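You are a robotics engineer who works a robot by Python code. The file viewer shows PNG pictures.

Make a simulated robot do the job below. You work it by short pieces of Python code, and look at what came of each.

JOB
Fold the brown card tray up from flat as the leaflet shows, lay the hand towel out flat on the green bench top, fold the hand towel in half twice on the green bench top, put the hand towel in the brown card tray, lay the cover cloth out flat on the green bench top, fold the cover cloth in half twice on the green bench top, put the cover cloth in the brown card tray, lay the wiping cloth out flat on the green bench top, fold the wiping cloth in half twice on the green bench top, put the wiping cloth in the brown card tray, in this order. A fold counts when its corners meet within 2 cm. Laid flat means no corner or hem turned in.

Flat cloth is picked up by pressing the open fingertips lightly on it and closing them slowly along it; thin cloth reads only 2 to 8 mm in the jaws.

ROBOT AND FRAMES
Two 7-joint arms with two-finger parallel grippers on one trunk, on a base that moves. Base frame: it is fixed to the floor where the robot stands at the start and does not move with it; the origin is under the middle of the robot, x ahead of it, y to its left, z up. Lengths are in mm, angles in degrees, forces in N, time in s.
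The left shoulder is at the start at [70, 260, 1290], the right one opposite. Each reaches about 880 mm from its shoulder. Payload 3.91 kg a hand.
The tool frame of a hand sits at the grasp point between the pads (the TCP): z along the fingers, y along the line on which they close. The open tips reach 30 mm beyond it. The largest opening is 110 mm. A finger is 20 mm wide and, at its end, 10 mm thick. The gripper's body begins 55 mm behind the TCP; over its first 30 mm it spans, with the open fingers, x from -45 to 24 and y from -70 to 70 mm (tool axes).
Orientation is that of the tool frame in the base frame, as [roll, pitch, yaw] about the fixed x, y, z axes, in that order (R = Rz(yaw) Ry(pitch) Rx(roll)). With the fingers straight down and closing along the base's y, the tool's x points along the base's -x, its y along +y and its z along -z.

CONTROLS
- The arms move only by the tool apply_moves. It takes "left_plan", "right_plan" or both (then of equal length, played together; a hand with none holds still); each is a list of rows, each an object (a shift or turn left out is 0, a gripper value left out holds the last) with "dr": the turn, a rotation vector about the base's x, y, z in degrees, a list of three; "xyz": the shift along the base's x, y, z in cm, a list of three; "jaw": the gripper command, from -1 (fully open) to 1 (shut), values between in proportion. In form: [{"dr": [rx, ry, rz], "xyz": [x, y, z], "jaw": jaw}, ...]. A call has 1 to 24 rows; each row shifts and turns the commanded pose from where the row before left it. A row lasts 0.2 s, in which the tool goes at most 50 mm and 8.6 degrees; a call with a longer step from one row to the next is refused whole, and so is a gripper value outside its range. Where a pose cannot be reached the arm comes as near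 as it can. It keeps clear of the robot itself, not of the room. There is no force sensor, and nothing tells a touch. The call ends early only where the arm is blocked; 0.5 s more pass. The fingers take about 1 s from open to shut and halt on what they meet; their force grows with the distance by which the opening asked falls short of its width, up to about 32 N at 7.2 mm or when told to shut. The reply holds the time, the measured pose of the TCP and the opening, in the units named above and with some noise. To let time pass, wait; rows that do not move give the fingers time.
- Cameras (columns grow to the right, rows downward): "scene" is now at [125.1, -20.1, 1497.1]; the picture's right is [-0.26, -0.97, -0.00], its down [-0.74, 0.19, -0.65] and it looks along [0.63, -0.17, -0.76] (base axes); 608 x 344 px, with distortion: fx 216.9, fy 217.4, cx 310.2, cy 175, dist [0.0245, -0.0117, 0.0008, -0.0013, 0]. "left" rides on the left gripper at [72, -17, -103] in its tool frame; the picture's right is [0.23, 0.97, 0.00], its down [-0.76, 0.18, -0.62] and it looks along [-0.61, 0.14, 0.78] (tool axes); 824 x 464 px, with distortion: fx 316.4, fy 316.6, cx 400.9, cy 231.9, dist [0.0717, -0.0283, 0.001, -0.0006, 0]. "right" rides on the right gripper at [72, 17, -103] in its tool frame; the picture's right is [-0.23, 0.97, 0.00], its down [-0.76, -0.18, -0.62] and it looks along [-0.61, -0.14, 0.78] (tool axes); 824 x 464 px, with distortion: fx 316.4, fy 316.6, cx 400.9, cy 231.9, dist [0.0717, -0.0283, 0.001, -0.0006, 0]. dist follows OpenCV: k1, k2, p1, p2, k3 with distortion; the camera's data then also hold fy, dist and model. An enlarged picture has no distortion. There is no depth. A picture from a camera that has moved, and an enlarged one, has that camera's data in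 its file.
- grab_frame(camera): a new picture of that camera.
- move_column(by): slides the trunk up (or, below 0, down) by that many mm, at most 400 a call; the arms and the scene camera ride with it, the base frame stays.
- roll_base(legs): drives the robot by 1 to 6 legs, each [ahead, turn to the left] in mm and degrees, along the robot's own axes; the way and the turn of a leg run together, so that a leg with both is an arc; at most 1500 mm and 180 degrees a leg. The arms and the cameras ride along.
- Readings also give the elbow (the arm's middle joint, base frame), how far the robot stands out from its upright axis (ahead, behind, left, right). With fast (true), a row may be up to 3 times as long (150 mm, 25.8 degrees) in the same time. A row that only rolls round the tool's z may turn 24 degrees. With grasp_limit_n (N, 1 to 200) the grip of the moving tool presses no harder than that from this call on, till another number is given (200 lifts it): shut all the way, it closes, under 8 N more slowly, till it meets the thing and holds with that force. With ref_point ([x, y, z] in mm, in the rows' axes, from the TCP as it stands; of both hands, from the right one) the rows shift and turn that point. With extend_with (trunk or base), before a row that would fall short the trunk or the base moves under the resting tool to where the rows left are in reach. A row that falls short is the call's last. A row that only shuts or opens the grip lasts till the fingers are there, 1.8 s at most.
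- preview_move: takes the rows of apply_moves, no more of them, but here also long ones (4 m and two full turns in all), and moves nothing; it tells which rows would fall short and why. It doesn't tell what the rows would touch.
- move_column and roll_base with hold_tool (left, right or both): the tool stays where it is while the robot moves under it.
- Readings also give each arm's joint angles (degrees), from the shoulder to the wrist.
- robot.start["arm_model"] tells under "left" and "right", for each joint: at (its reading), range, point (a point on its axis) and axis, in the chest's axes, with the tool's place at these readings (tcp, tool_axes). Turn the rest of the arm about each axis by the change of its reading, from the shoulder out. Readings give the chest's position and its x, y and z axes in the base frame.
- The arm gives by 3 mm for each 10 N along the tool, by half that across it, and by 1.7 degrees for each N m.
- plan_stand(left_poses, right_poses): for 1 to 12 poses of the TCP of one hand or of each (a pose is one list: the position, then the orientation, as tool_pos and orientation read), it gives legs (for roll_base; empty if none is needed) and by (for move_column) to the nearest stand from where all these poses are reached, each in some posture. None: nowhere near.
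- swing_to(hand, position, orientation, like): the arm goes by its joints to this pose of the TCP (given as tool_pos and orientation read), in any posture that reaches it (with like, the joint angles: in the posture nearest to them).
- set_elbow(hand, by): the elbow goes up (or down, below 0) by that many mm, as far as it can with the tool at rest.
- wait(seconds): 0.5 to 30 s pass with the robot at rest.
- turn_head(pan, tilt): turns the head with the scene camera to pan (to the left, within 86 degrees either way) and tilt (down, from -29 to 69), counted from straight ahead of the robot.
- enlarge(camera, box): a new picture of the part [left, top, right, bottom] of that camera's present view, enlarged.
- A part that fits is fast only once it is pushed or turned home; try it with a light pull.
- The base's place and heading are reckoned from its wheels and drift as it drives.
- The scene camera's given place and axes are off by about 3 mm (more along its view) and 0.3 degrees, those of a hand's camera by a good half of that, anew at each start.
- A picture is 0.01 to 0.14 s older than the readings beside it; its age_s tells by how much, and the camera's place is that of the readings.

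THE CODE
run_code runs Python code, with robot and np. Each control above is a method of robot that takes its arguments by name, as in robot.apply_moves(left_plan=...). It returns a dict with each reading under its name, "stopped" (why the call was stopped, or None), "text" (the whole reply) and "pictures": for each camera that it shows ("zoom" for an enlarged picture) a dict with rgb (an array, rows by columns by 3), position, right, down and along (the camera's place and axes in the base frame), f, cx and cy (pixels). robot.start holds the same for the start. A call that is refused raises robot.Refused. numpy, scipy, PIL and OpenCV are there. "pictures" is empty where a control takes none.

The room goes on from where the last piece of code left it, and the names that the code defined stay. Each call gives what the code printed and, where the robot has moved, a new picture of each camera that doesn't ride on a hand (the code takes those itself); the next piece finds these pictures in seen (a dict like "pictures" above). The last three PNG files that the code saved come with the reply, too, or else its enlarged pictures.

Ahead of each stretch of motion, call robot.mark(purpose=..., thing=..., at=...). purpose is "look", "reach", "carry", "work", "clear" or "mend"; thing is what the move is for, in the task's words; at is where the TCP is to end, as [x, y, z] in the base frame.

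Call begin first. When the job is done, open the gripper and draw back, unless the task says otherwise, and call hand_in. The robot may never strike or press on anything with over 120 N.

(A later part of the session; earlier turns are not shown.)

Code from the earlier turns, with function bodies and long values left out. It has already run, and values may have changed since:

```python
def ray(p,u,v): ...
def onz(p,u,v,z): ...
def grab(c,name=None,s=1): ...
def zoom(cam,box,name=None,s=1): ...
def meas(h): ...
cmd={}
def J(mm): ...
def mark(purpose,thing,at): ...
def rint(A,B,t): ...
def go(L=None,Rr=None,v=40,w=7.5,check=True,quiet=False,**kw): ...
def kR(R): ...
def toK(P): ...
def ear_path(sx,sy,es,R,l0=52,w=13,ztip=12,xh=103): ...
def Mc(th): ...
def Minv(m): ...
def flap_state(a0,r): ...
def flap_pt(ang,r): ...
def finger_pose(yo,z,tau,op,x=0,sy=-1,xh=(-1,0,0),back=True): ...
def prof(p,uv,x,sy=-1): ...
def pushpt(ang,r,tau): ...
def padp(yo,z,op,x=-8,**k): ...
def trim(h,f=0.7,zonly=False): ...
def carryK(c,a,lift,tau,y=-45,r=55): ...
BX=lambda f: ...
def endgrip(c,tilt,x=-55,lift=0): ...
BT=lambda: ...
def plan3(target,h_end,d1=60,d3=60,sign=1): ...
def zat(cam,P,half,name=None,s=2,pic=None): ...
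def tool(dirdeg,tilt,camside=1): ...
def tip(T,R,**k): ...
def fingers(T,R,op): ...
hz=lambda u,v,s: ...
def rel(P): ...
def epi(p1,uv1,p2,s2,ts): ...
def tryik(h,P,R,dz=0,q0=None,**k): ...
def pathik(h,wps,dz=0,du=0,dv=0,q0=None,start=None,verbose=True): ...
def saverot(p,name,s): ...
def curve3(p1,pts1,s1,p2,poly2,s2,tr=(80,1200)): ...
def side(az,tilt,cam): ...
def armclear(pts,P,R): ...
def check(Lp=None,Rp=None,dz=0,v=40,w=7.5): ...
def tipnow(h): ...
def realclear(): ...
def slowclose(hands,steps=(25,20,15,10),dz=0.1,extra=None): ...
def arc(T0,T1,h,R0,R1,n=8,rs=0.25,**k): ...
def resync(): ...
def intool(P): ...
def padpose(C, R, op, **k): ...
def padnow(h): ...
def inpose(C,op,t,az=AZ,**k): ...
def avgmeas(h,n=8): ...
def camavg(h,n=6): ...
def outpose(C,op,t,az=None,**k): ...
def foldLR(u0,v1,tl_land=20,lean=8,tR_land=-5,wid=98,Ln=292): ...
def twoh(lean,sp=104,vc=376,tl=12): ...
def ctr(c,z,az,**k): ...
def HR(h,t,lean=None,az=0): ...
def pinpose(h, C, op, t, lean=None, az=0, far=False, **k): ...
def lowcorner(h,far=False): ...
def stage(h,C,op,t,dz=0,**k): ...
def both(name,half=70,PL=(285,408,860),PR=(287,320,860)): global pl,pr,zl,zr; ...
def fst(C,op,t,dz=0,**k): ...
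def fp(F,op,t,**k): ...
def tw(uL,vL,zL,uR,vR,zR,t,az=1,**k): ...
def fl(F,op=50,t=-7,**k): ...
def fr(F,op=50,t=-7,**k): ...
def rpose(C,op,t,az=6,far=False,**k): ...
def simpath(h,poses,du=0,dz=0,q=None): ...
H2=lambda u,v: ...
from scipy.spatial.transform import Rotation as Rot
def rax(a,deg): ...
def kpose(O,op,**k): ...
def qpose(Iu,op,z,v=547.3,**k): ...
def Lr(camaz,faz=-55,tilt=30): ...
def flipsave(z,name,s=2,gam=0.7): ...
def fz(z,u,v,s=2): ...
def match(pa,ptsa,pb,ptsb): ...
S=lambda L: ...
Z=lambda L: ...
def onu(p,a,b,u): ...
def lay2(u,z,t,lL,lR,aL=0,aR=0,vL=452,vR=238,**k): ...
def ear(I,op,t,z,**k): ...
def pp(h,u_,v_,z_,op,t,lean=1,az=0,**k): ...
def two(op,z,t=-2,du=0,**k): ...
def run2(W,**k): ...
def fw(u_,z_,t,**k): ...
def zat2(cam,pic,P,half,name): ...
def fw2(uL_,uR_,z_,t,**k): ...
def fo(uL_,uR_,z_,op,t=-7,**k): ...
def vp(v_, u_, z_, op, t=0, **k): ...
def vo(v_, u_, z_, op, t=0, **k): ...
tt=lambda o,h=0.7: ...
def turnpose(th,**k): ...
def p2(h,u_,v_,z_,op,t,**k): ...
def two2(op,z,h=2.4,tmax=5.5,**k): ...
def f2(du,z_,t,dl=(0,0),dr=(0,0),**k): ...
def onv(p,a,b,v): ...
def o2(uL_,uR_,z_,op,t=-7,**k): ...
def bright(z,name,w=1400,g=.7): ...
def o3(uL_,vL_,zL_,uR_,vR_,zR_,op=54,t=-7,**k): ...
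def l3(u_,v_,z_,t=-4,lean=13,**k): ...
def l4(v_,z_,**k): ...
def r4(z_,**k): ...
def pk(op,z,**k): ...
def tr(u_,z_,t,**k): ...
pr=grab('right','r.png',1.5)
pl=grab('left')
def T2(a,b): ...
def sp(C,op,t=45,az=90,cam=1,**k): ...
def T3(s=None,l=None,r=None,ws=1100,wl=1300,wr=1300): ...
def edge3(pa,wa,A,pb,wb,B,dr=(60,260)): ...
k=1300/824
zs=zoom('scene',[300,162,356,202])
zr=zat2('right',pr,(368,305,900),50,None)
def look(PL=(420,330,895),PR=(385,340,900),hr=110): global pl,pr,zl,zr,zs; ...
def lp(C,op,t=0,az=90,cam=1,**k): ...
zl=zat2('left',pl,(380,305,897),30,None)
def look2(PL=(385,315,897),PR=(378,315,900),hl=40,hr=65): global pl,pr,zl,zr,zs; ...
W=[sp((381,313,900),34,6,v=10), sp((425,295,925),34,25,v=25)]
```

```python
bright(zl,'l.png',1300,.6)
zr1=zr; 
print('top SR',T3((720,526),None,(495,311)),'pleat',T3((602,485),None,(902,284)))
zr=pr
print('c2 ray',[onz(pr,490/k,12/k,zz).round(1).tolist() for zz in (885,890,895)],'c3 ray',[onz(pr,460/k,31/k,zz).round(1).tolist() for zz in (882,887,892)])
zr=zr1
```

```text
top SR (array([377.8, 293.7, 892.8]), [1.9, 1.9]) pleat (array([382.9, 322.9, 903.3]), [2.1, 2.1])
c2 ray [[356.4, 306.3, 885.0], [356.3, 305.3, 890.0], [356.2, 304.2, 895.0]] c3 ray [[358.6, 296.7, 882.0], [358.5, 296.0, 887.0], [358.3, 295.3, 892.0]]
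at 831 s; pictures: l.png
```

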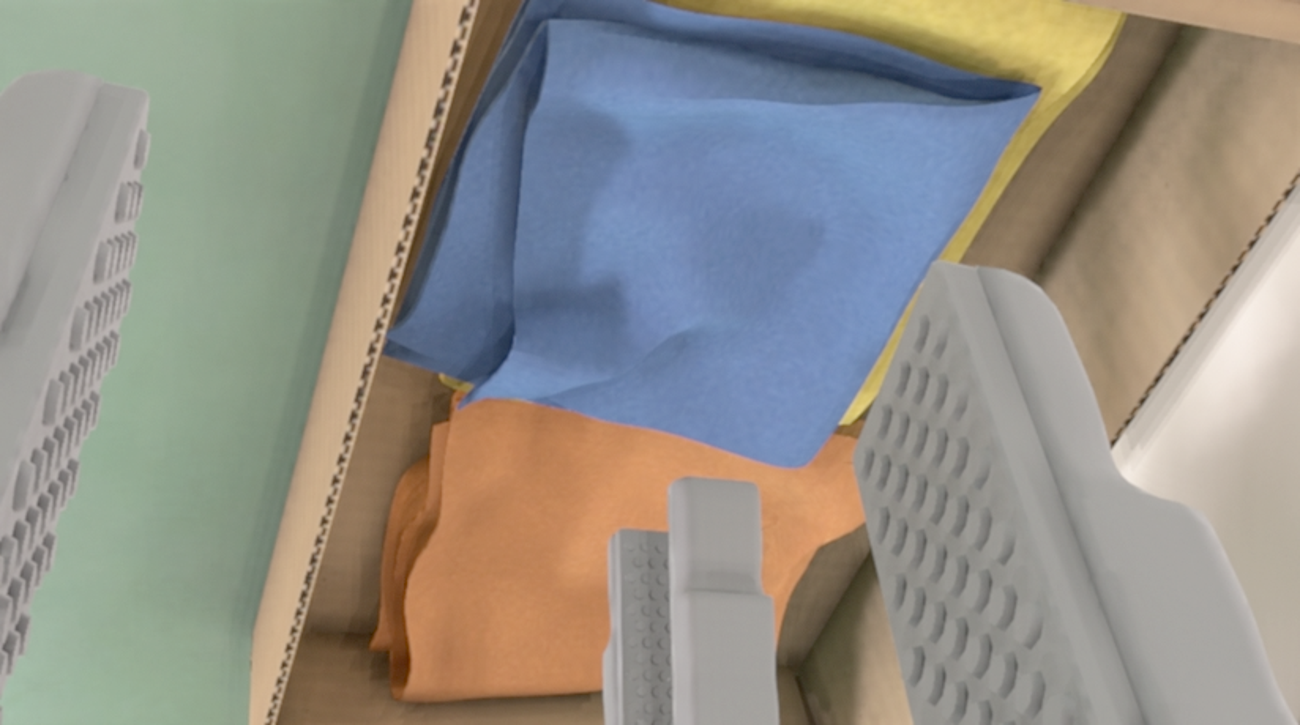

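```python
top=T3(None,(459,407),(495,311)); print('top',top,'pleat',T3(None,(514,350),(902,284)))
zr=pr
c2=T3(None,(388,333),(490,12)); c3=T3(None,(384,354),(460,31)); print(c2,c3)
zr=zr1
print(np.linalg.norm(top[0]-c2[0]),np.linalg.norm(top[0]-c3[0]))
print('crease right end',T3((742,173),(800,467),None), 'F',T3((265,130),(1040,88),None),'tip',T3((241,531),(548,20),None),'nl',T3((212,555),None,None) if 0 else '')
print('wall top inner edge', [onz(zl,a/k,b/k,919).round(1).tolist() for a,b in((472,20),(385,350),(300,650))])
```

```text
top (array([376.8, 294.6, 895. ]), [1.8, 1.8]) pleat (array([382.9, 324. , 903.8]), [1.6, 1.6])
(array([355.6, 306.5, 882.6]), [0.8, 0.8]) (array([357.3, 296.7, 879.8]), [1.3, 1.3])
27.291249994146064 24.79184459574384
crease right end (array([476.2, 283.9, 895.6]), [1.6, 1.6]) F (array([491.2, 407.9, 887.5]), [0.8, 0.8]) tip (array([369.5, 408.9, 892.7]), [1.0, 1.0]) nl 
wall top inner edge [[345.6, 423.4, 919.0], [345.9, 333.5, 919.0], [344.7, 219.9, 919.0]]
at 831 s; pictures: none, as the robot has not moved
```

```python
def spl(C,op,t=25,**k): return sp(C,op,t,az=-90,cam=-1,**k)
print(cmd.keys() if isinstance(cmd,dict) else cmd)
R0=HR('left',10,10); R1=side(-90,22,-1)
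print(np.degrees(np.linalg.norm(Rot.from_matrix(R1@R0.T).as_rotvec())))
WL=[tip((370,420,1020),rint(R0,R1,.6),j=J(30)), spl((393,345,925),28,22), spl((393,337,887),26,15), spl((393,325,887),3,15), spl((390,340,905),3,25), spl((372,340,900),3,25)]
WR=[sp((440,265,925),20,35), sp((448,262,912),10,38), sp((448,262,912),10,38),sp((448,262,912),10,38),sp((448,285,890),10,38),sp((448,298,865),10,38)]
check(WL,WR)
```

```text
dict_keys(['left', 'right'])
92.08649003713961
left rows 19 err 0 margin 15 leaf 40 shelf 489 bodyz 948 q [52, 4, -74, 62, -61, -20, 128] elb [ 233.  650. 1206.]
right rows 19 err 0 margin 27 leaf 375 shelf 109 bodyz 892 q [53, 18, -75, 45, -53, 11, 108] elb [ 250.   48. 1214.]
every row is in reach
at 831 s; pictures: scene
```

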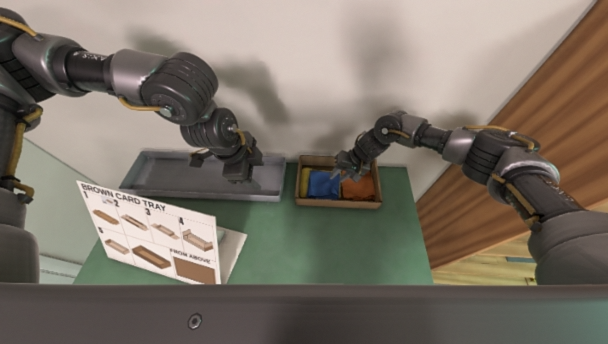

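```python
WL=[tip((372,425,1025),rint(R0,R1,.6),j=J(28)), spl((393,341,912),28,18)]
WR=[sp((448,255,912),10,34,v=20)]
check(WL,WR)
mark('mend','wiping cloth, top layer',(393,335,945))
go(WL,WR); realclear()
def look3(PL=(395,320,897),PR=(430,300,893),hl=70,hr=110):
    global zl,zr,zs,pl,pr
    pl=grab('left'); pr=grab('right'); zl=zat2('left',pl,PL,hl,None); zr=zat2('right',pr,PR,hr,None)
    bright(zl,'l.png',1300,.65); bright(zr,'r.png',1300,.65)
    zs=zoom('scene',[300,162,356,202]); bright(zs,'s.png',1100)
look3()
```

```text
left rows 13 err 0 margin 17 leaf 104 shelf 499 bodyz 976 q [63, -3, -88, 55, -61, -12, 138] elb [ 263.  605. 1259.]
right rows 13 err 0 margin 27 leaf 377 shelf 116 bodyz 946 q [56, 27, -75, 60, -57, 5, 115] elb [ 250.   -7. 1240.]
every row is in reach
left at [391.4 336.6 946. ] err [-1.6 -0.4  1.1] ang 0.2 open 27.3 q [67, -4, -99, 57, -56, -5, 145] elb [ 274.  605. 1282.]
right at [448.  242.7 943.1] err [-0.   0.4  3.4] ang 0.1 open 9.2 q [60, 28, -86, 63, -50, 10, 122] elb [ 258.  -11. 1259.]
left leaf/shelf/bodyz [127. 499. 977.]
right leaf/shelf/bodyz [439. 113. 950.]
at 834 s; pictures: scene, l.png, r.png, s.png
```

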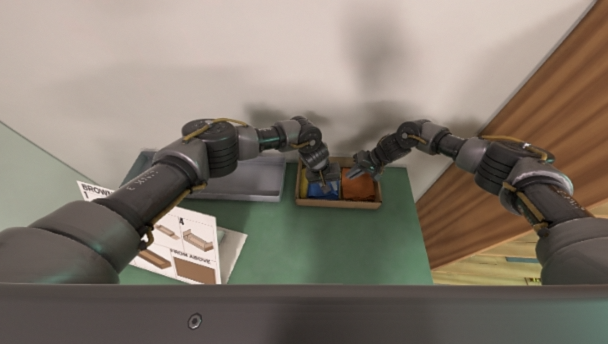

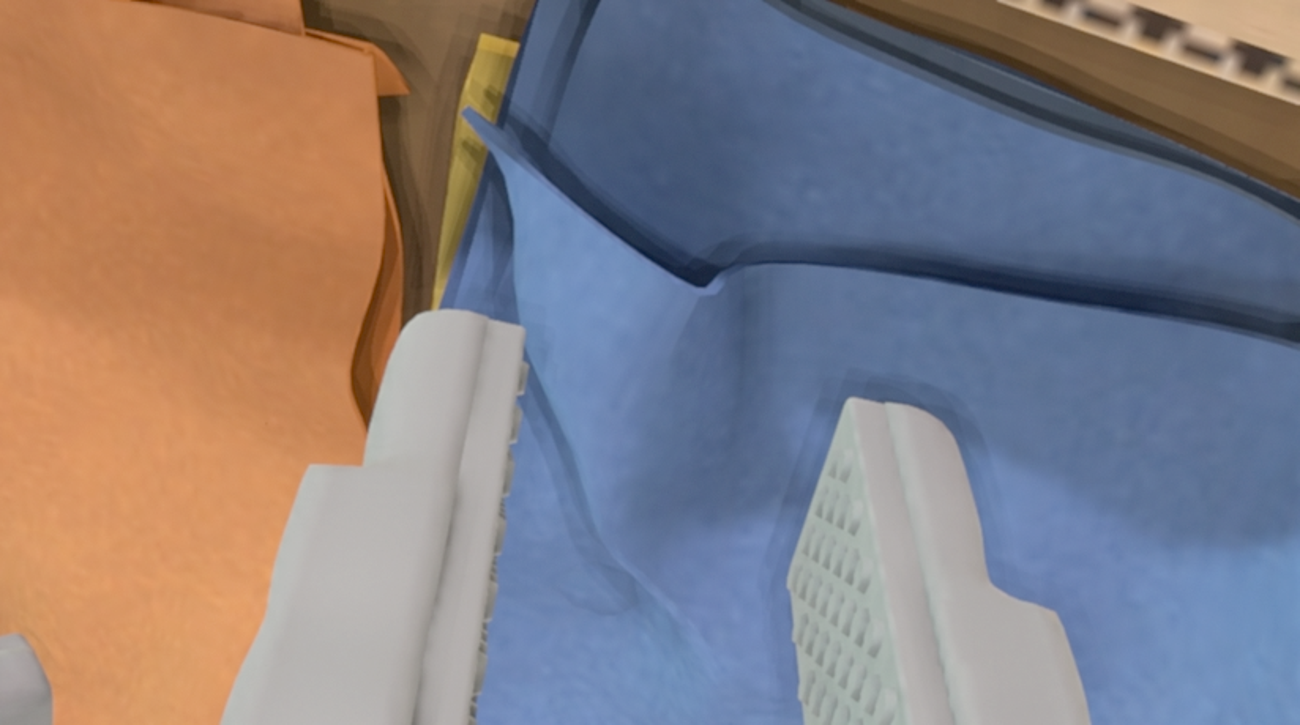

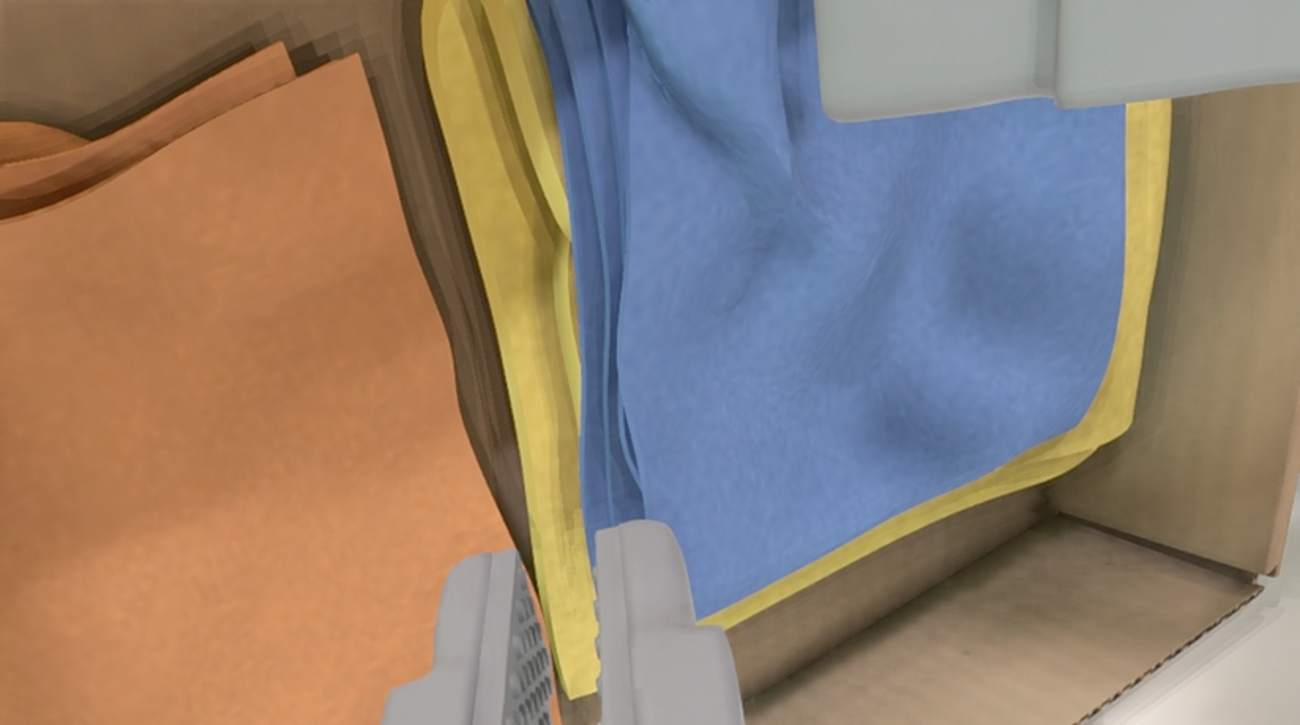

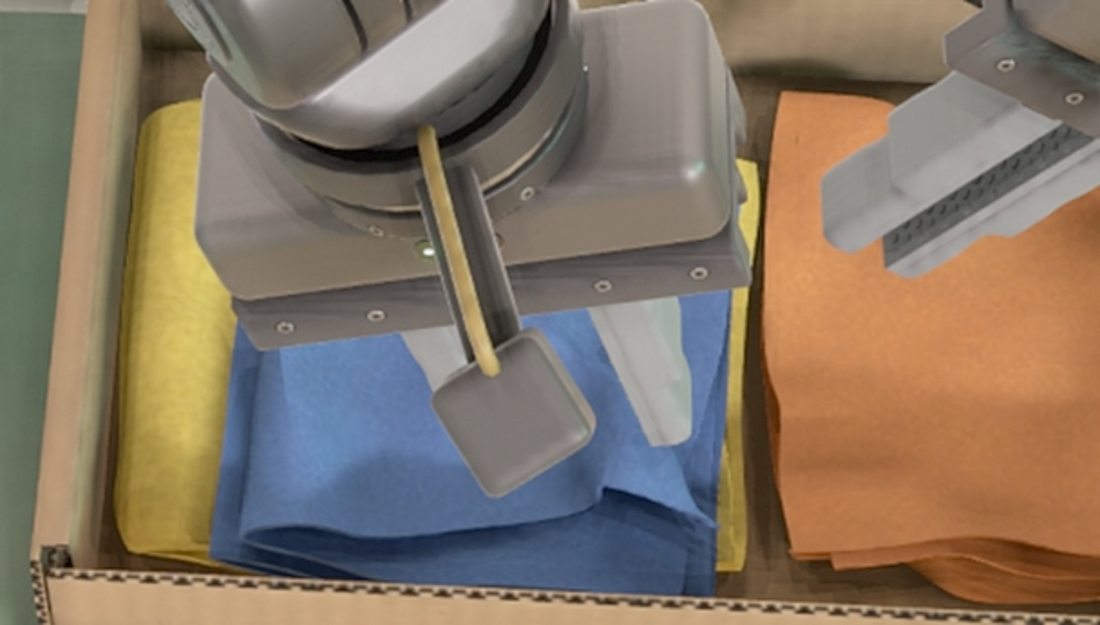

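```python
zr2=zr; zr=zr1
print('corner',T3(None,(466,111),(495,311)),'tent',T3(None,(705,290),(902,284)),'apex',T3(None,(612,552),(955,660)))
print('hem');edge3(zl,1300,[(560,188),(640,252),(705,290),(735,270),(780,262),(860,268),(950,285),(1050,303)],zr1,1300,[(495,311),(600,304),(750,297),(902,284),(860,283),(900,243),(980,183),(1100,115),(1290,0)],dr=(110,200))
zr=zr2
P,R=meas('left'); print('model pads',[ (P+R@np.array([10,y,30])).round(1) for y in (13.65,-13.65)])
for a in((525,327),(850,398)): 
    o,d=ray(zl,a[0]/k,a[1]/k); print(a,[(o+d*t).round(1).tolist() for t in (140,145,150)])
print('right pad far tip corner LR', T3((690,440),(525,327),None))
print('edges')
for nm,A in (('top',[(630,60),(622,250),(618,350),(630,440),(645,510)]),('third',[(585,150),(607,300),(607,420),(612,520)]),('bottom',[(560,130),(577,300),(582,420),(585,520)])):
    print(nm); edge3(zr,1300,A,zs,1100,{'top':[(688,460),(700,420),(712,385),(724,320),(730,290),(742,173)],'third':[(717,590),(720,460),(724,390),(730,300),(742,200)],'bottom':[(718,590),(722,460),(727,390),(733,300),(744,200)]}[nm])
```

```text
corner (array([378.6, 295.1, 892.8]), [0.3, 0.3]) tent (array([384.5, 324.9, 901.2]), [0.6, 0.6]) apex (array([415.4, 321.9, 900.7]), [0.4, 0.4])
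hem
(560, 188) [381.4 306.9 895.5] 0.2
(640, 252) [383.6 317.  898.7] 0.1
(705, 290) [378.5 327.1 913.8] 0.3
(735, 270) [386.6 324.7 887.7] 0.5
(780, 262) [388.5 327.3 876.6] 0.7
(860, 268) [386.  335.9 877. ] 0.3
(950, 285) [382.2 345.9 883.2] 0.2
(1050, 303) [380.6 356.1 883. ] 0.1
model pads [array([381.3, 340.4, 913.3]), array([381.3, 314.4, 921.7])]
(525, 327) [[380.1, 316.3, 929.3], [382.2, 315.0, 925.0], [384.4, 313.7, 920.7]]
(850, 398) [[378.8, 343.0, 923.7], [380.9, 342.7, 919.2], [383.1, 342.3, 914.7]]
right pad far tip corner LR (array([414.3, 296.1, 865.2]), [2.0, 2.0])
edges
top
(630, 60) [393.2 299.7 898.8] 0.1
(622, 250) [415.3 293.  898.7] 0.4
(618, 350) [429.2 290.5 896.4] 0.3
(630, 440) [442.2 288.  898.7] 0.3
(645, 510) [453.3 286.7 901. ] 0.5
third
(585, 150) [401.8 291.2 896.9] 0.5
(607, 300) [421.3 289.5 897.6] 0.6
(607, 420) [439.8 287.7 893.6] 0.4
(612, 520) [456.8 285.3 892.4] 0.6
bottom
(560, 130) [399.1 290.7 892.5] 0.4
(577, 300) [421.5 288.4 891.2] 0.3
(582, 420) [440.3 286.3 888.1] 0.2
(585, 520) [458.3 284.1 885.2] 0.5
at 834 s; pictures: none, as the robot has not moved
```

```python
WL=[spl((393.5,335,893),26,10,v=12), spl((393.5,335,884),26,8,v=6), spl((393.5,329,884),13,8,n=2), spl((393.5,324,884),3,8,n=2,j=1), spl((393.5,324,884),3,8,n=1,j=1)]
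check(WL,None)
go(WL,None); realclear()
look3(hl=55)
```

```text
left rows 9 err 0 margin 7 leaf 116 shelf 474 bodyz 959 q [58, -15, -76, 30, -66, -27, 121] elb [ 237.  527. 1247.]
every row is in reach
left at [392.6 326.8 917.5] err [-0.9  0.1  3.6] ang 0.1 open 2.4 q [66, -16, -106, 37, -60, -3, 142] elb [ 253.  523. 1275.]
right at [447.8 242.8 943.2] err [-0.2  0.4  3.5] ang 0.1 open 9.2 q [60, 28, -86, 63, -50, 10, 122] elb [ 258.  -11. 1259.]
left leaf/shelf/bodyz [145. 474. 962.]
right leaf/shelf/bodyz [438. 113. 950.]
at 838 s; pictures: scene, l.png, r.png, s.png
```

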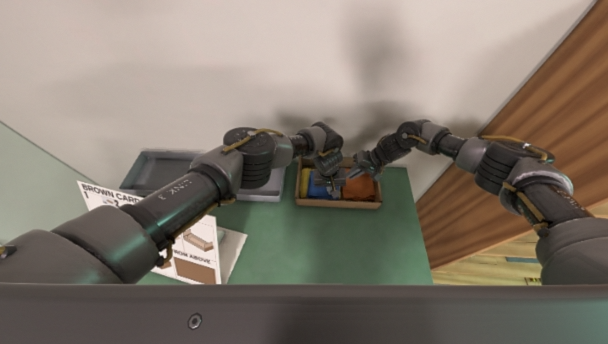

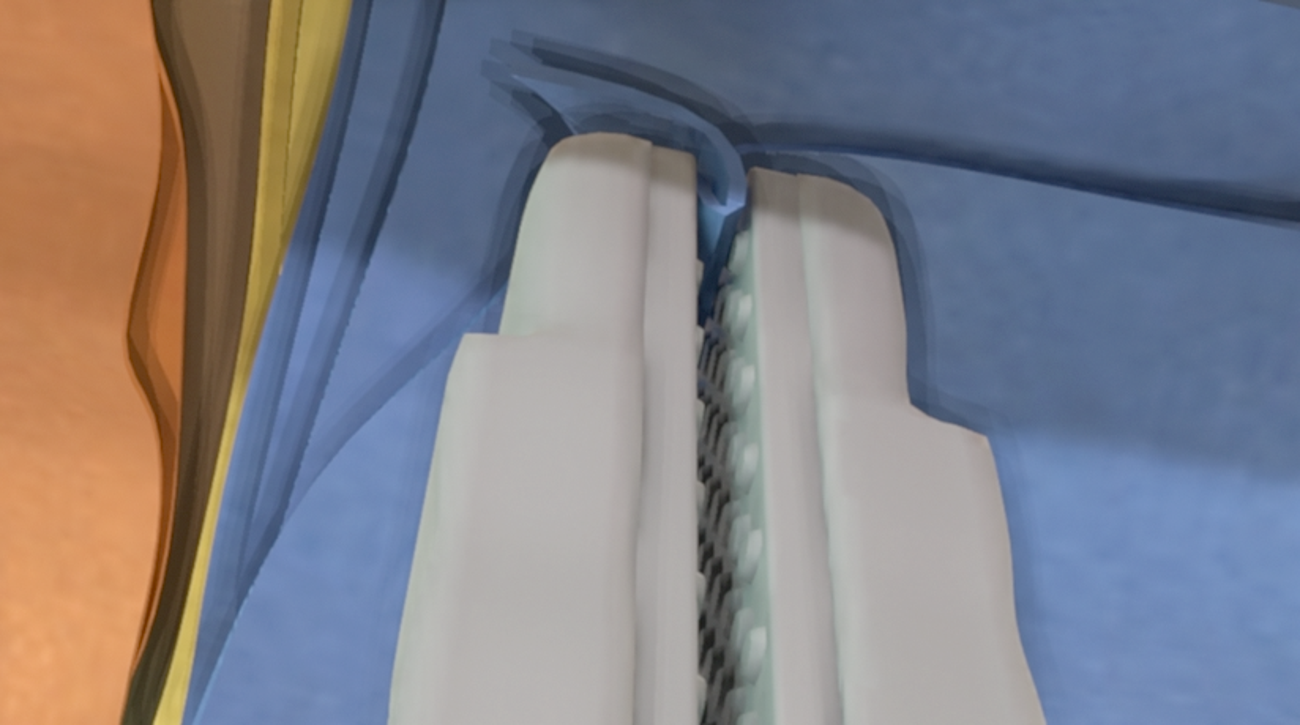

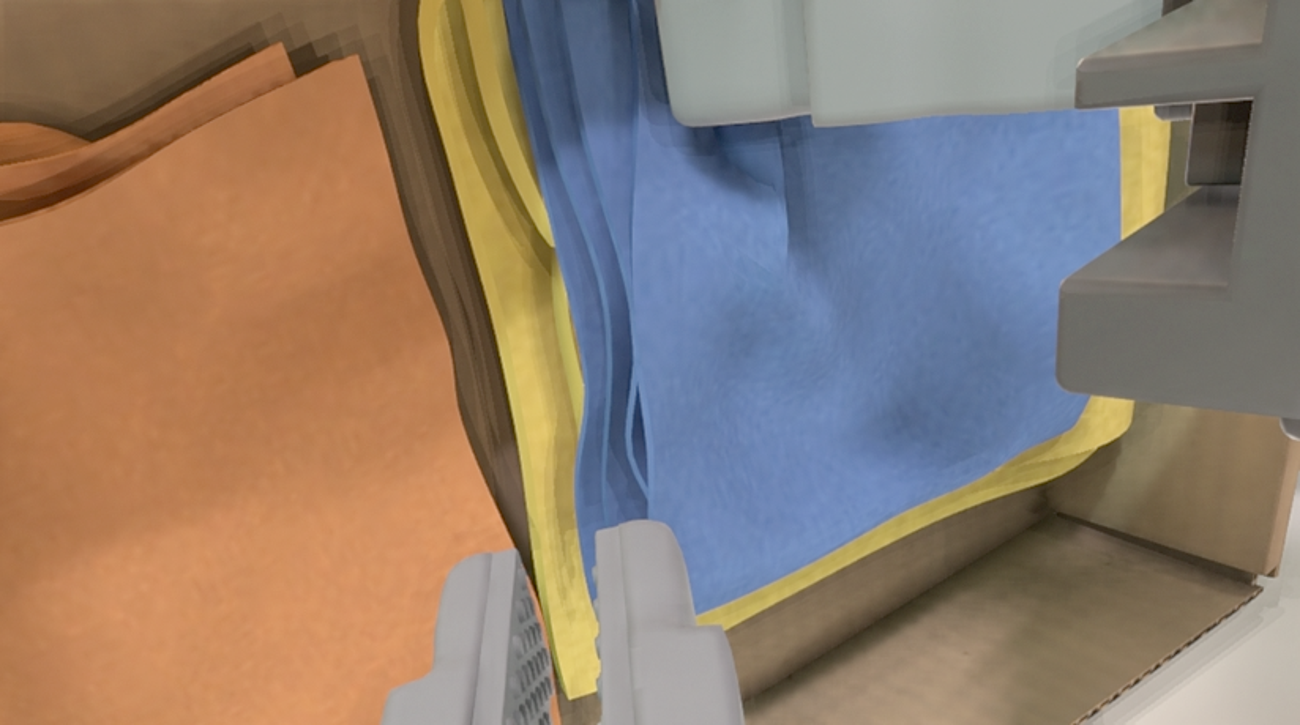

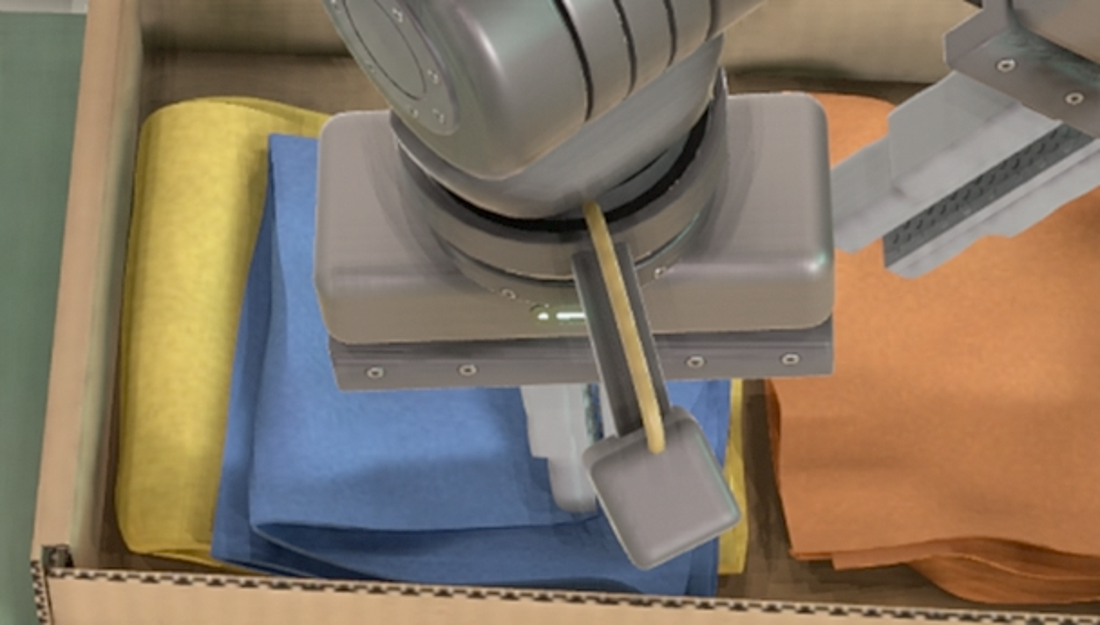

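```python
WL=[spl((399,336,908),3,27,j=1,v=10)]
WR=[sp((456,278,888),55,36,v=12)]
check(WL,WR)
go(WL,WR); realclear()
look3(PL=(410,315,900),PR=(445,292,893),hl=100,hr=70)
```

```text
left rows 4 err 0 margin 13 leaf 72 shelf 487 bodyz 953 q [58, 2, -81, 56, -57, -10, 129] elb [ 250.  640. 1233.]
right rows 4 err 0 margin 32 leaf 416 shelf 123 bodyz 932 q [57, 21, -80, 54, -52, 10, 117] elb [ 261.   30. 1240.]
every row is in reach
left at [398.1 349.5 937.5] err [-0.9  1.2  2.1] ang 0.2 open 2.4 q [64, 2, -98, 60, -48, -1, 140] elb [ 268.  644. 1262.]
right at [454.6 282.9 933.1] err [-1.4  0.3  4.7] ang 0.3 open 54.7 q [59, 22, -85, 57, -49, 11, 121] elb [ 265.   23. 1252.]
left leaf/shelf/bodyz [105. 524. 955.]
right leaf/shelf/bodyz [414. 148. 936.]
at 839 s; pictures: scene, l.png, r.png, s.png
```

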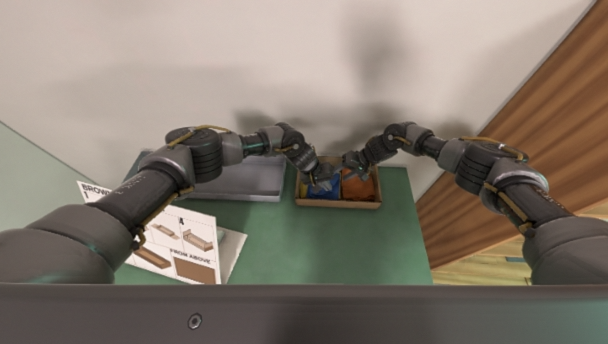

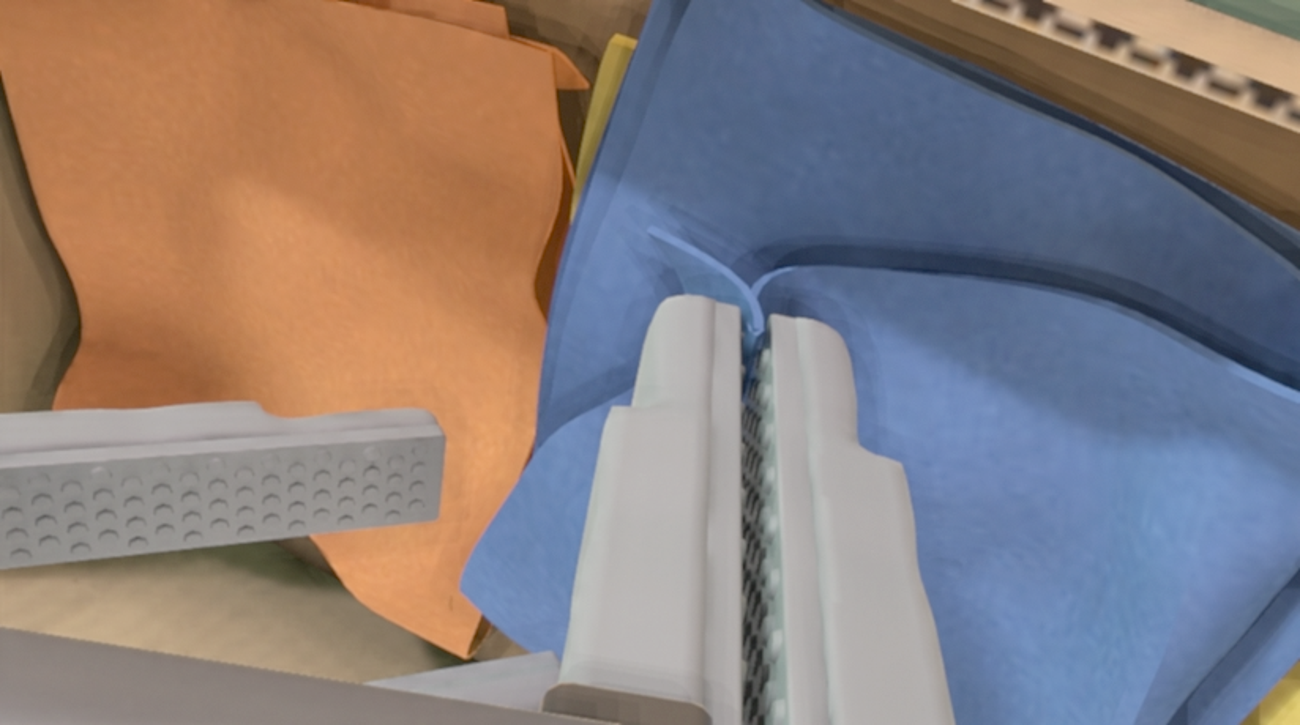

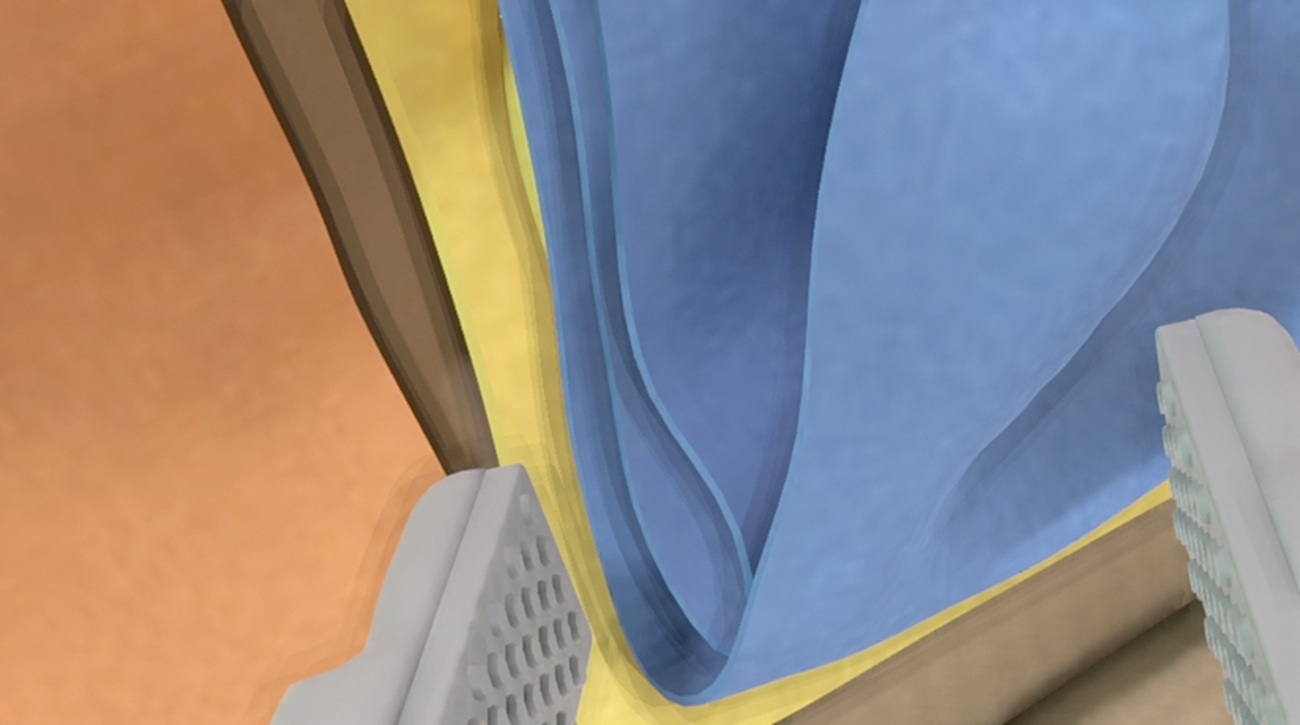

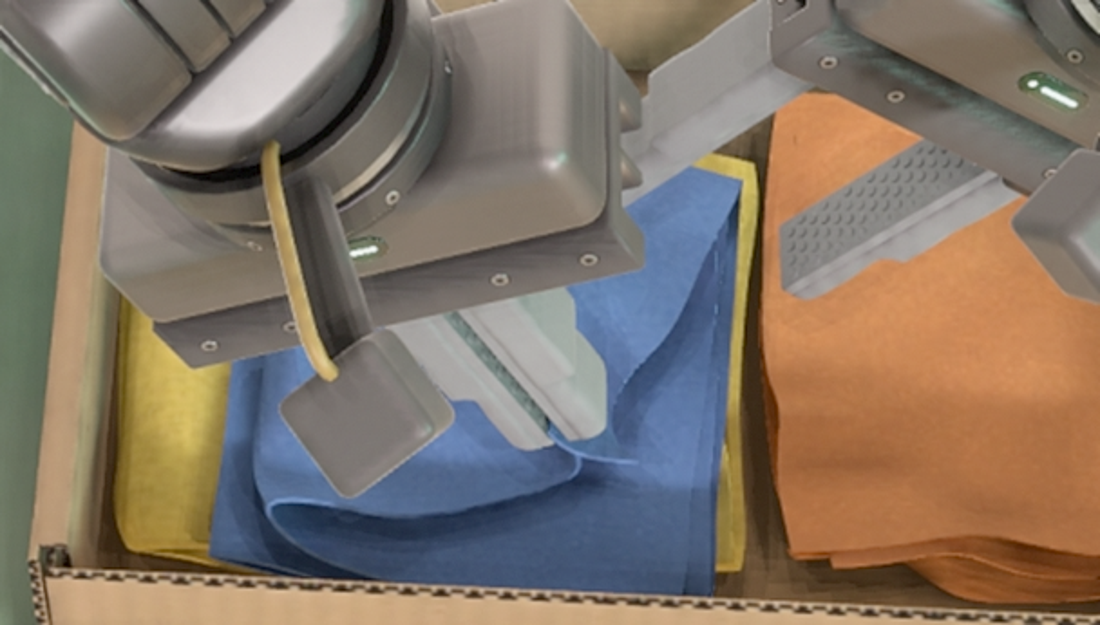

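```python
E={}
for nm,A,B in (('top',[(690,702),(735,660),(765,550),(798,430),(808,300),(822,170),(860,0)],[(742,180),(725,220),(700,270),(670,330),(630,380),(612,440)]),
 ('second',[(752,580),(735,520),(690,450),(645,380),(622,280),(610,130),(598,0)],[(725,225),(715,260),(714,330),(705,390),(692,470),(684,590)]),
 ('third',[(728,655),(690,630),(645,540),(620,430),(600,280),(575,110),(550,0)],[(737,200),(730,260),(727,350),(721,450),(717,590)]),
 ('bottom',[(690,702),(640,675),(600,570),(575,440),(555,270),(525,100),(500,0)],[(742,180),(738,230),(732,330),(724,450)])):
    print(nm); E[nm]=edge3(zr,1300,A,zs,1100,B)
print('pad',T3((782,288),None,(522,465)),T3((780,227),None,(592,640)))
print('top corner',T3((638,462),(648,230),None))
bright(pr,'r.png',1500,.65)
```

```text
top
(690, 702) [477.4 283.  897.5] 3.0
(735, 660) [468.4 284.7 907.8] 0.2
(765, 550) [456.7 288.8 912.5] 0.2
(798, 430) [445.5 292.7 916.9] 0.2
(808, 300) [436.1 297.  916.2] 0.2
(822, 170) [427.2 301.1 916.1] 0.4
(860, 0) [415.9 305.8 919.1] 0.1
second
(752, 580) [461.9 288.9 907.7] 12.4
(735, 520) [455.8 289.3 907.2] 0.8
(690, 450) [451.9 290.6 899.3] 0.2
(645, 380) [446.3 290.8 893.9] 0.3
(622, 280) [436.6 291.3 894.9] 0.3
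(610, 130) [423.3 292.8 898.8] 0.3
(598, 0) [413.6 294.5 900.2] 0.2
third
(728, 655) [469.1 285.2 905.6] 9.0
(690, 630) [468.8 284.8 899.2] 0.9
(645, 540) [460.9 285.6 893.9] 0.1
(620, 430) [449.5 286.8 894.2] 0.5
(600, 280) [434.5 288.1 897.9] 0.4
(575, 110) [420.1 289.4 901.1] 0.2
(550, 0) [412.1 290.2 901.3] 0.6
bottom
(690, 702) [477.4 283.  897.5] 3.0
(640, 675) [478.1 282.3 887.9] 0.1
(600, 570) [466.5 283.2 885.2] 0.2
(575, 440) [451.5 284.7 887.6] 0.4
(555, 270) [434.1 286.6 892.6] 0.2
(525, 100) [419.5 287.9 895.6] 0.7
(500, 0) [412.1 288.8 895.2] 0.2
pad (array([443.9, 274.7, 899.3]), [1.5, 1.5]) (array([461. , 274.4, 901.4]), [1.6, 1.6])
top corner (array([390.5, 311.8, 899.2]), [0.1, 0.1])
at 839 s; pictures: r.png
```

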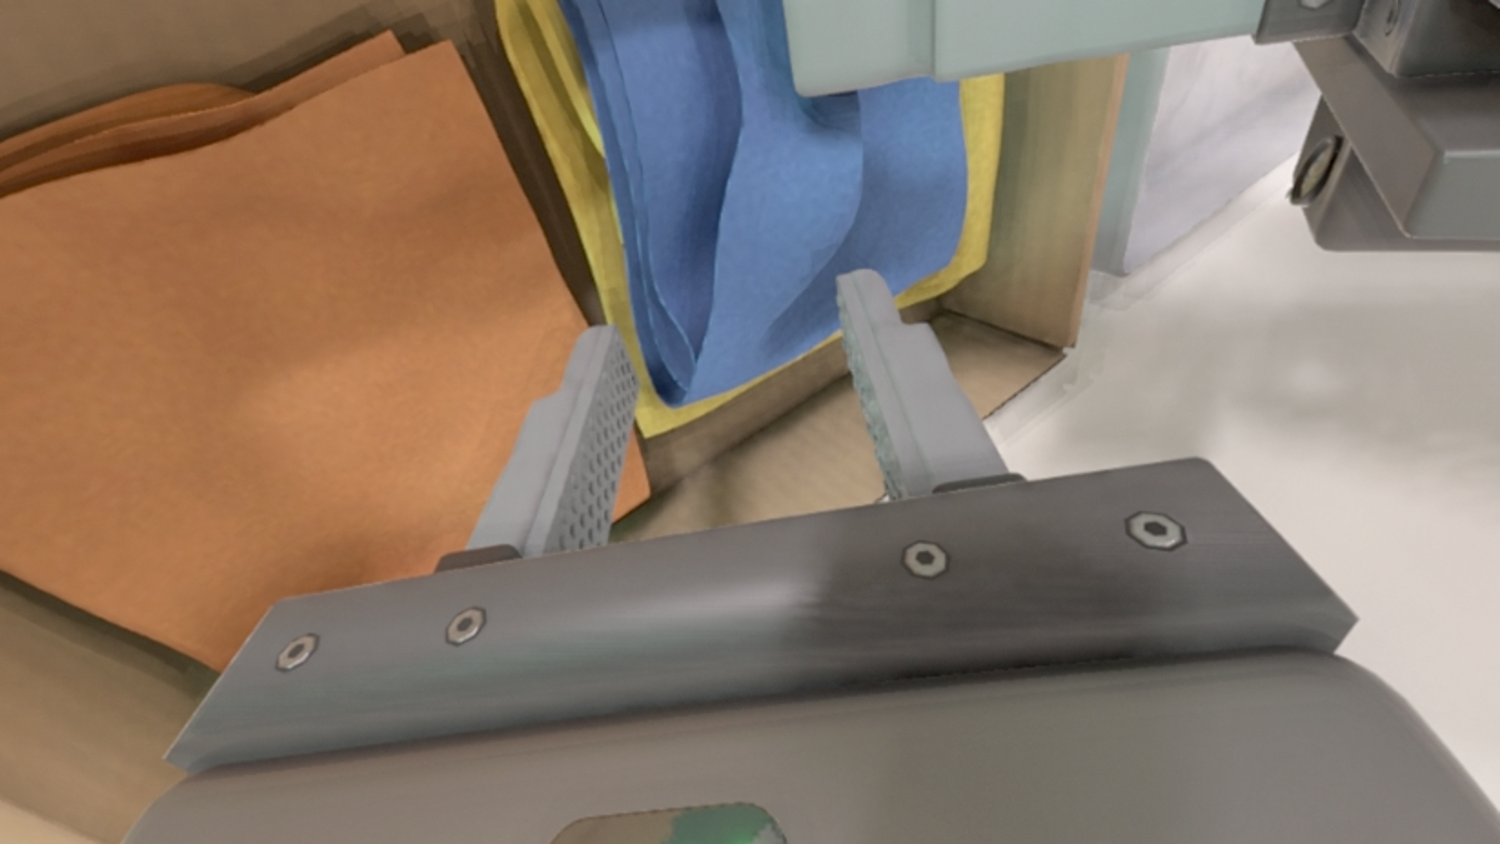

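```python
WL=[spl((396,336,908),3,32,j=1),None,None]
WR=[sp((451,288,889),50,38,v=8), sp((451,298,888),50,38,v=8), sp((451,305,869),50,38,v=8)]
check(WL,WR)
go(WL,WR); realclear()
look3(PL=(410,315,900),PR=(450,298,890),hl=100,hr=80)
```

```text
left rows 7 err 0 margin 27 leaf 51 shelf 527 bodyz 944 q [54, 4, -76, 58, -56, -9, 124] elb [ 240.  657. 1215.]
right rows 7 err 0 margin 32 leaf 403 shelf 150 bodyz 908 q [54, 17, -77, 49, -52, 10, 112] elb [ 256.   54. 1221.]
every row is in reach
left at [395.  350.9 938.1] err [-1.   0.3  3.9] ang 0.2 open 2.4 q [62, 6, -96, 62, -44, 0, 138] elb [ 263.  666. 1251.]
right at [451.1 306.2 912.4] err [ 0.1 -0.   4.4] ang 0.2 open 49.5 q [57, 19, -85, 52, -46, 13, 119] elb [ 261.   46. 1233.]
left leaf/shelf/bodyz [ 92. 532. 948.]
right leaf/shelf/bodyz [401. 170. 912.]
at 841 s; pictures: scene, l.png, r.png, s.png
```

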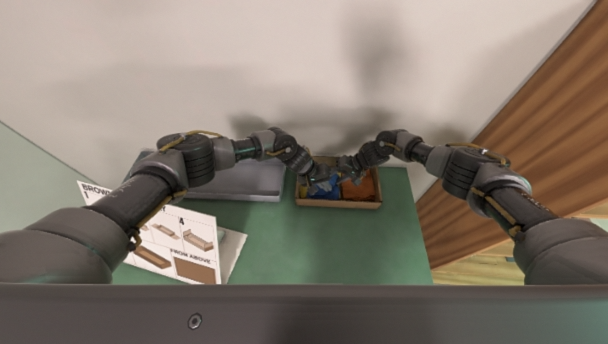

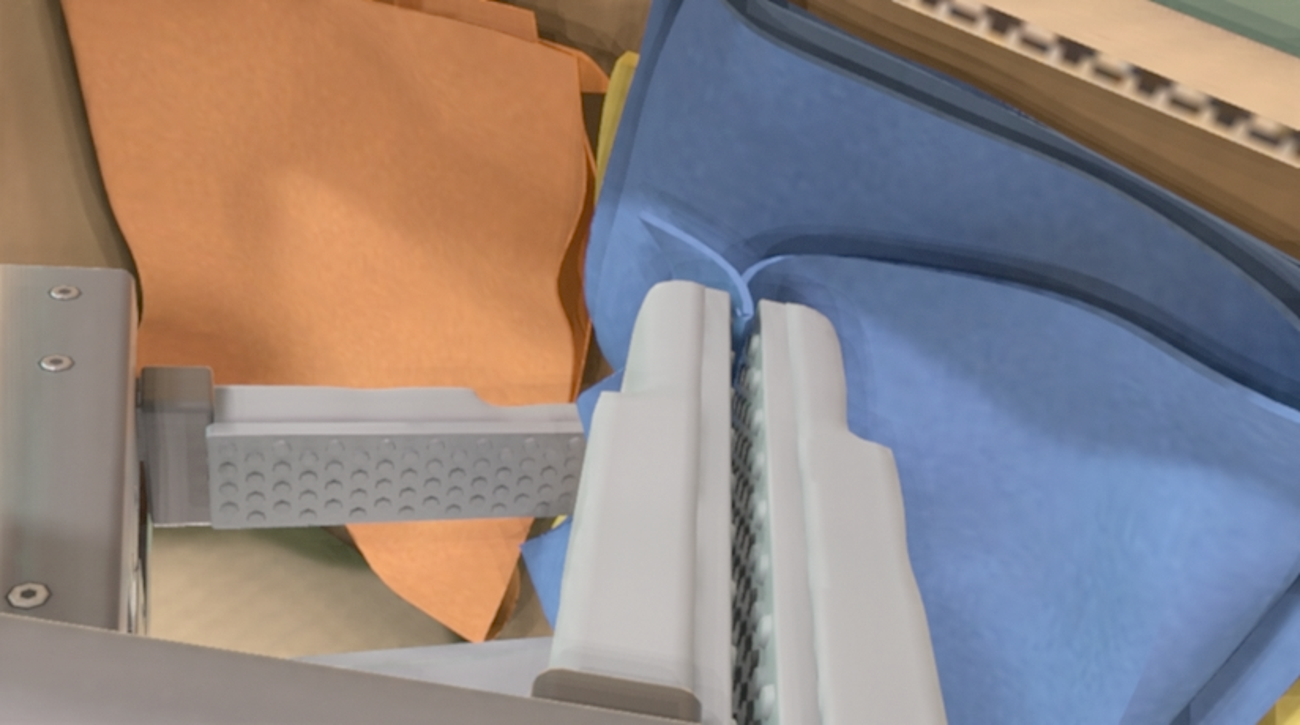

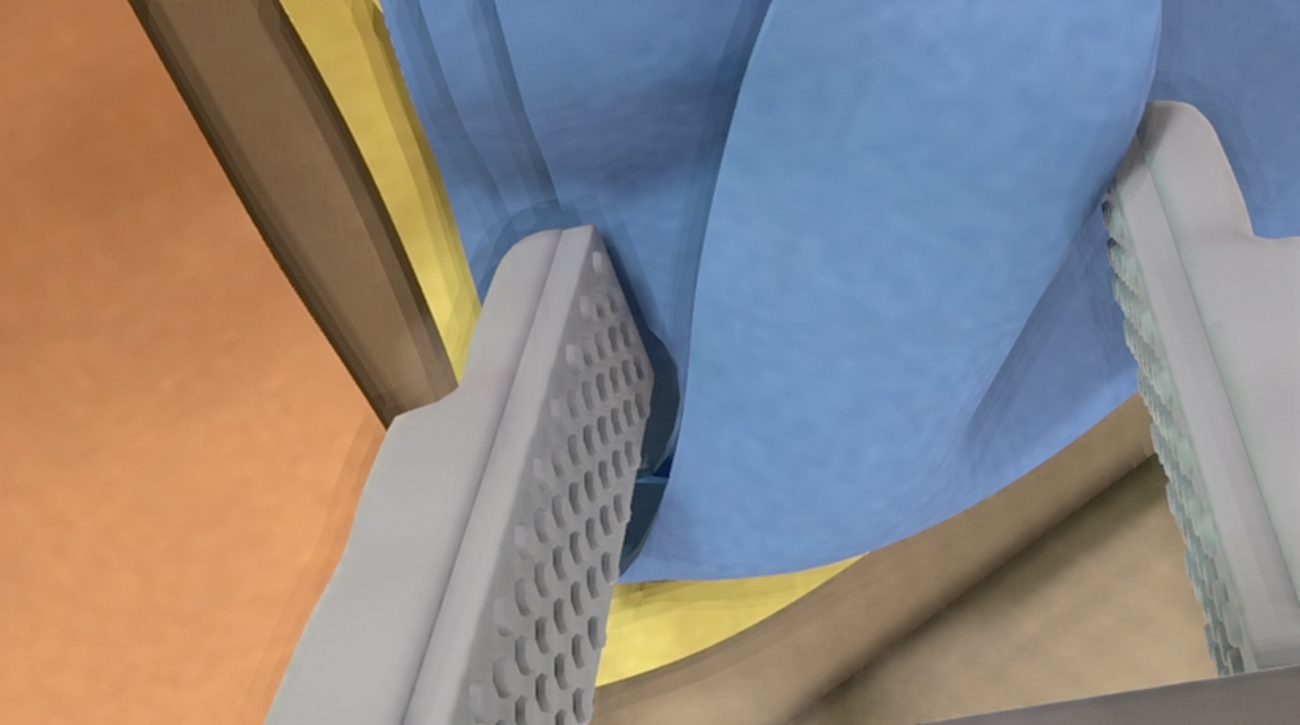

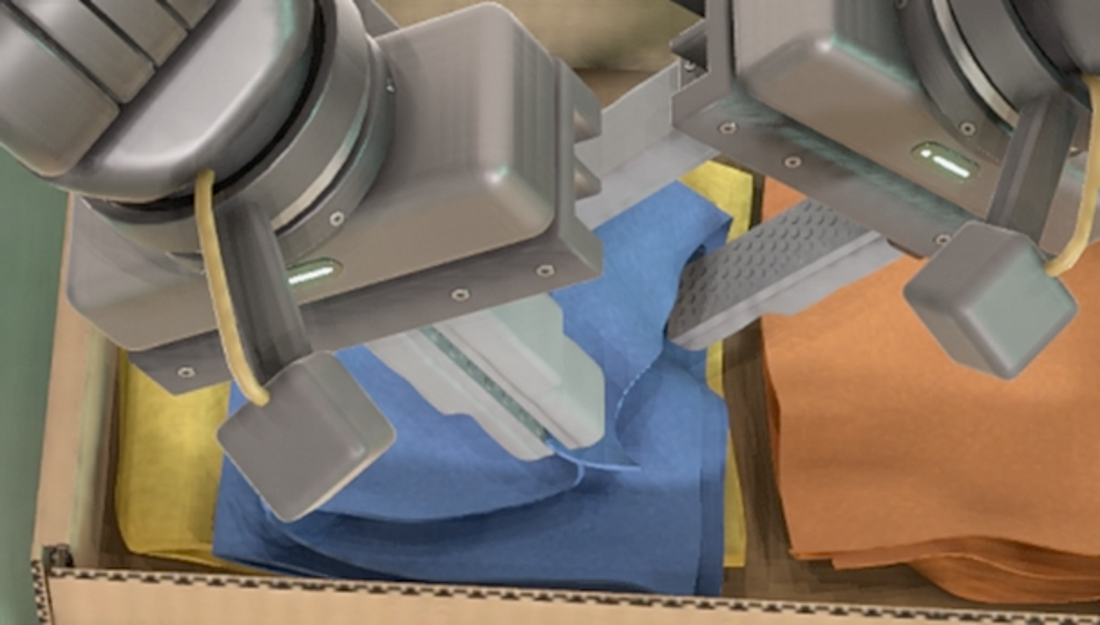

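```python
WL=[None, spl((381,331,893),3,32,j=1,v=6)]
WR=[sp((451,305,866),50,38,n=1), None]
check(WL,WR)
go(WL,WR); realclear()
look3(PL=(385,325,895),PR=(455,305,890),hl=120,hr=90)
```

```text
left rows 5 err 0 margin 27 leaf 44 shelf 527 bodyz 929 q [53, 4, -80, 59, -52, -9, 126] elb [ 233.  656. 1211.]
right rows 5 err 0 margin 33 leaf 404 shelf 180 bodyz 905 q [55, 16, -78, 47, -51, 11, 112] elb [ 256.   59. 1224.]
every row is in reach
left at [378.7 347.2 920.8] err [-2.3  1.6  1.6] ang 0.2 open 2.4 q [60, 6, -96, 63, -43, -2, 137] elb [ 253.  662. 1240.]
right at [450.8 305.9 909.9] err [-0.2 -0.3  4.9] ang 0.2 open 49.6 q [57, 18, -85, 52, -46, 13, 118] elb [ 260.   44. 1234.]
left leaf/shelf/bodyz [ 78. 528. 930.]
right leaf/shelf/bodyz [402. 173. 910.]
at 843 s; pictures: scene, l.png, r.png, s.png
```

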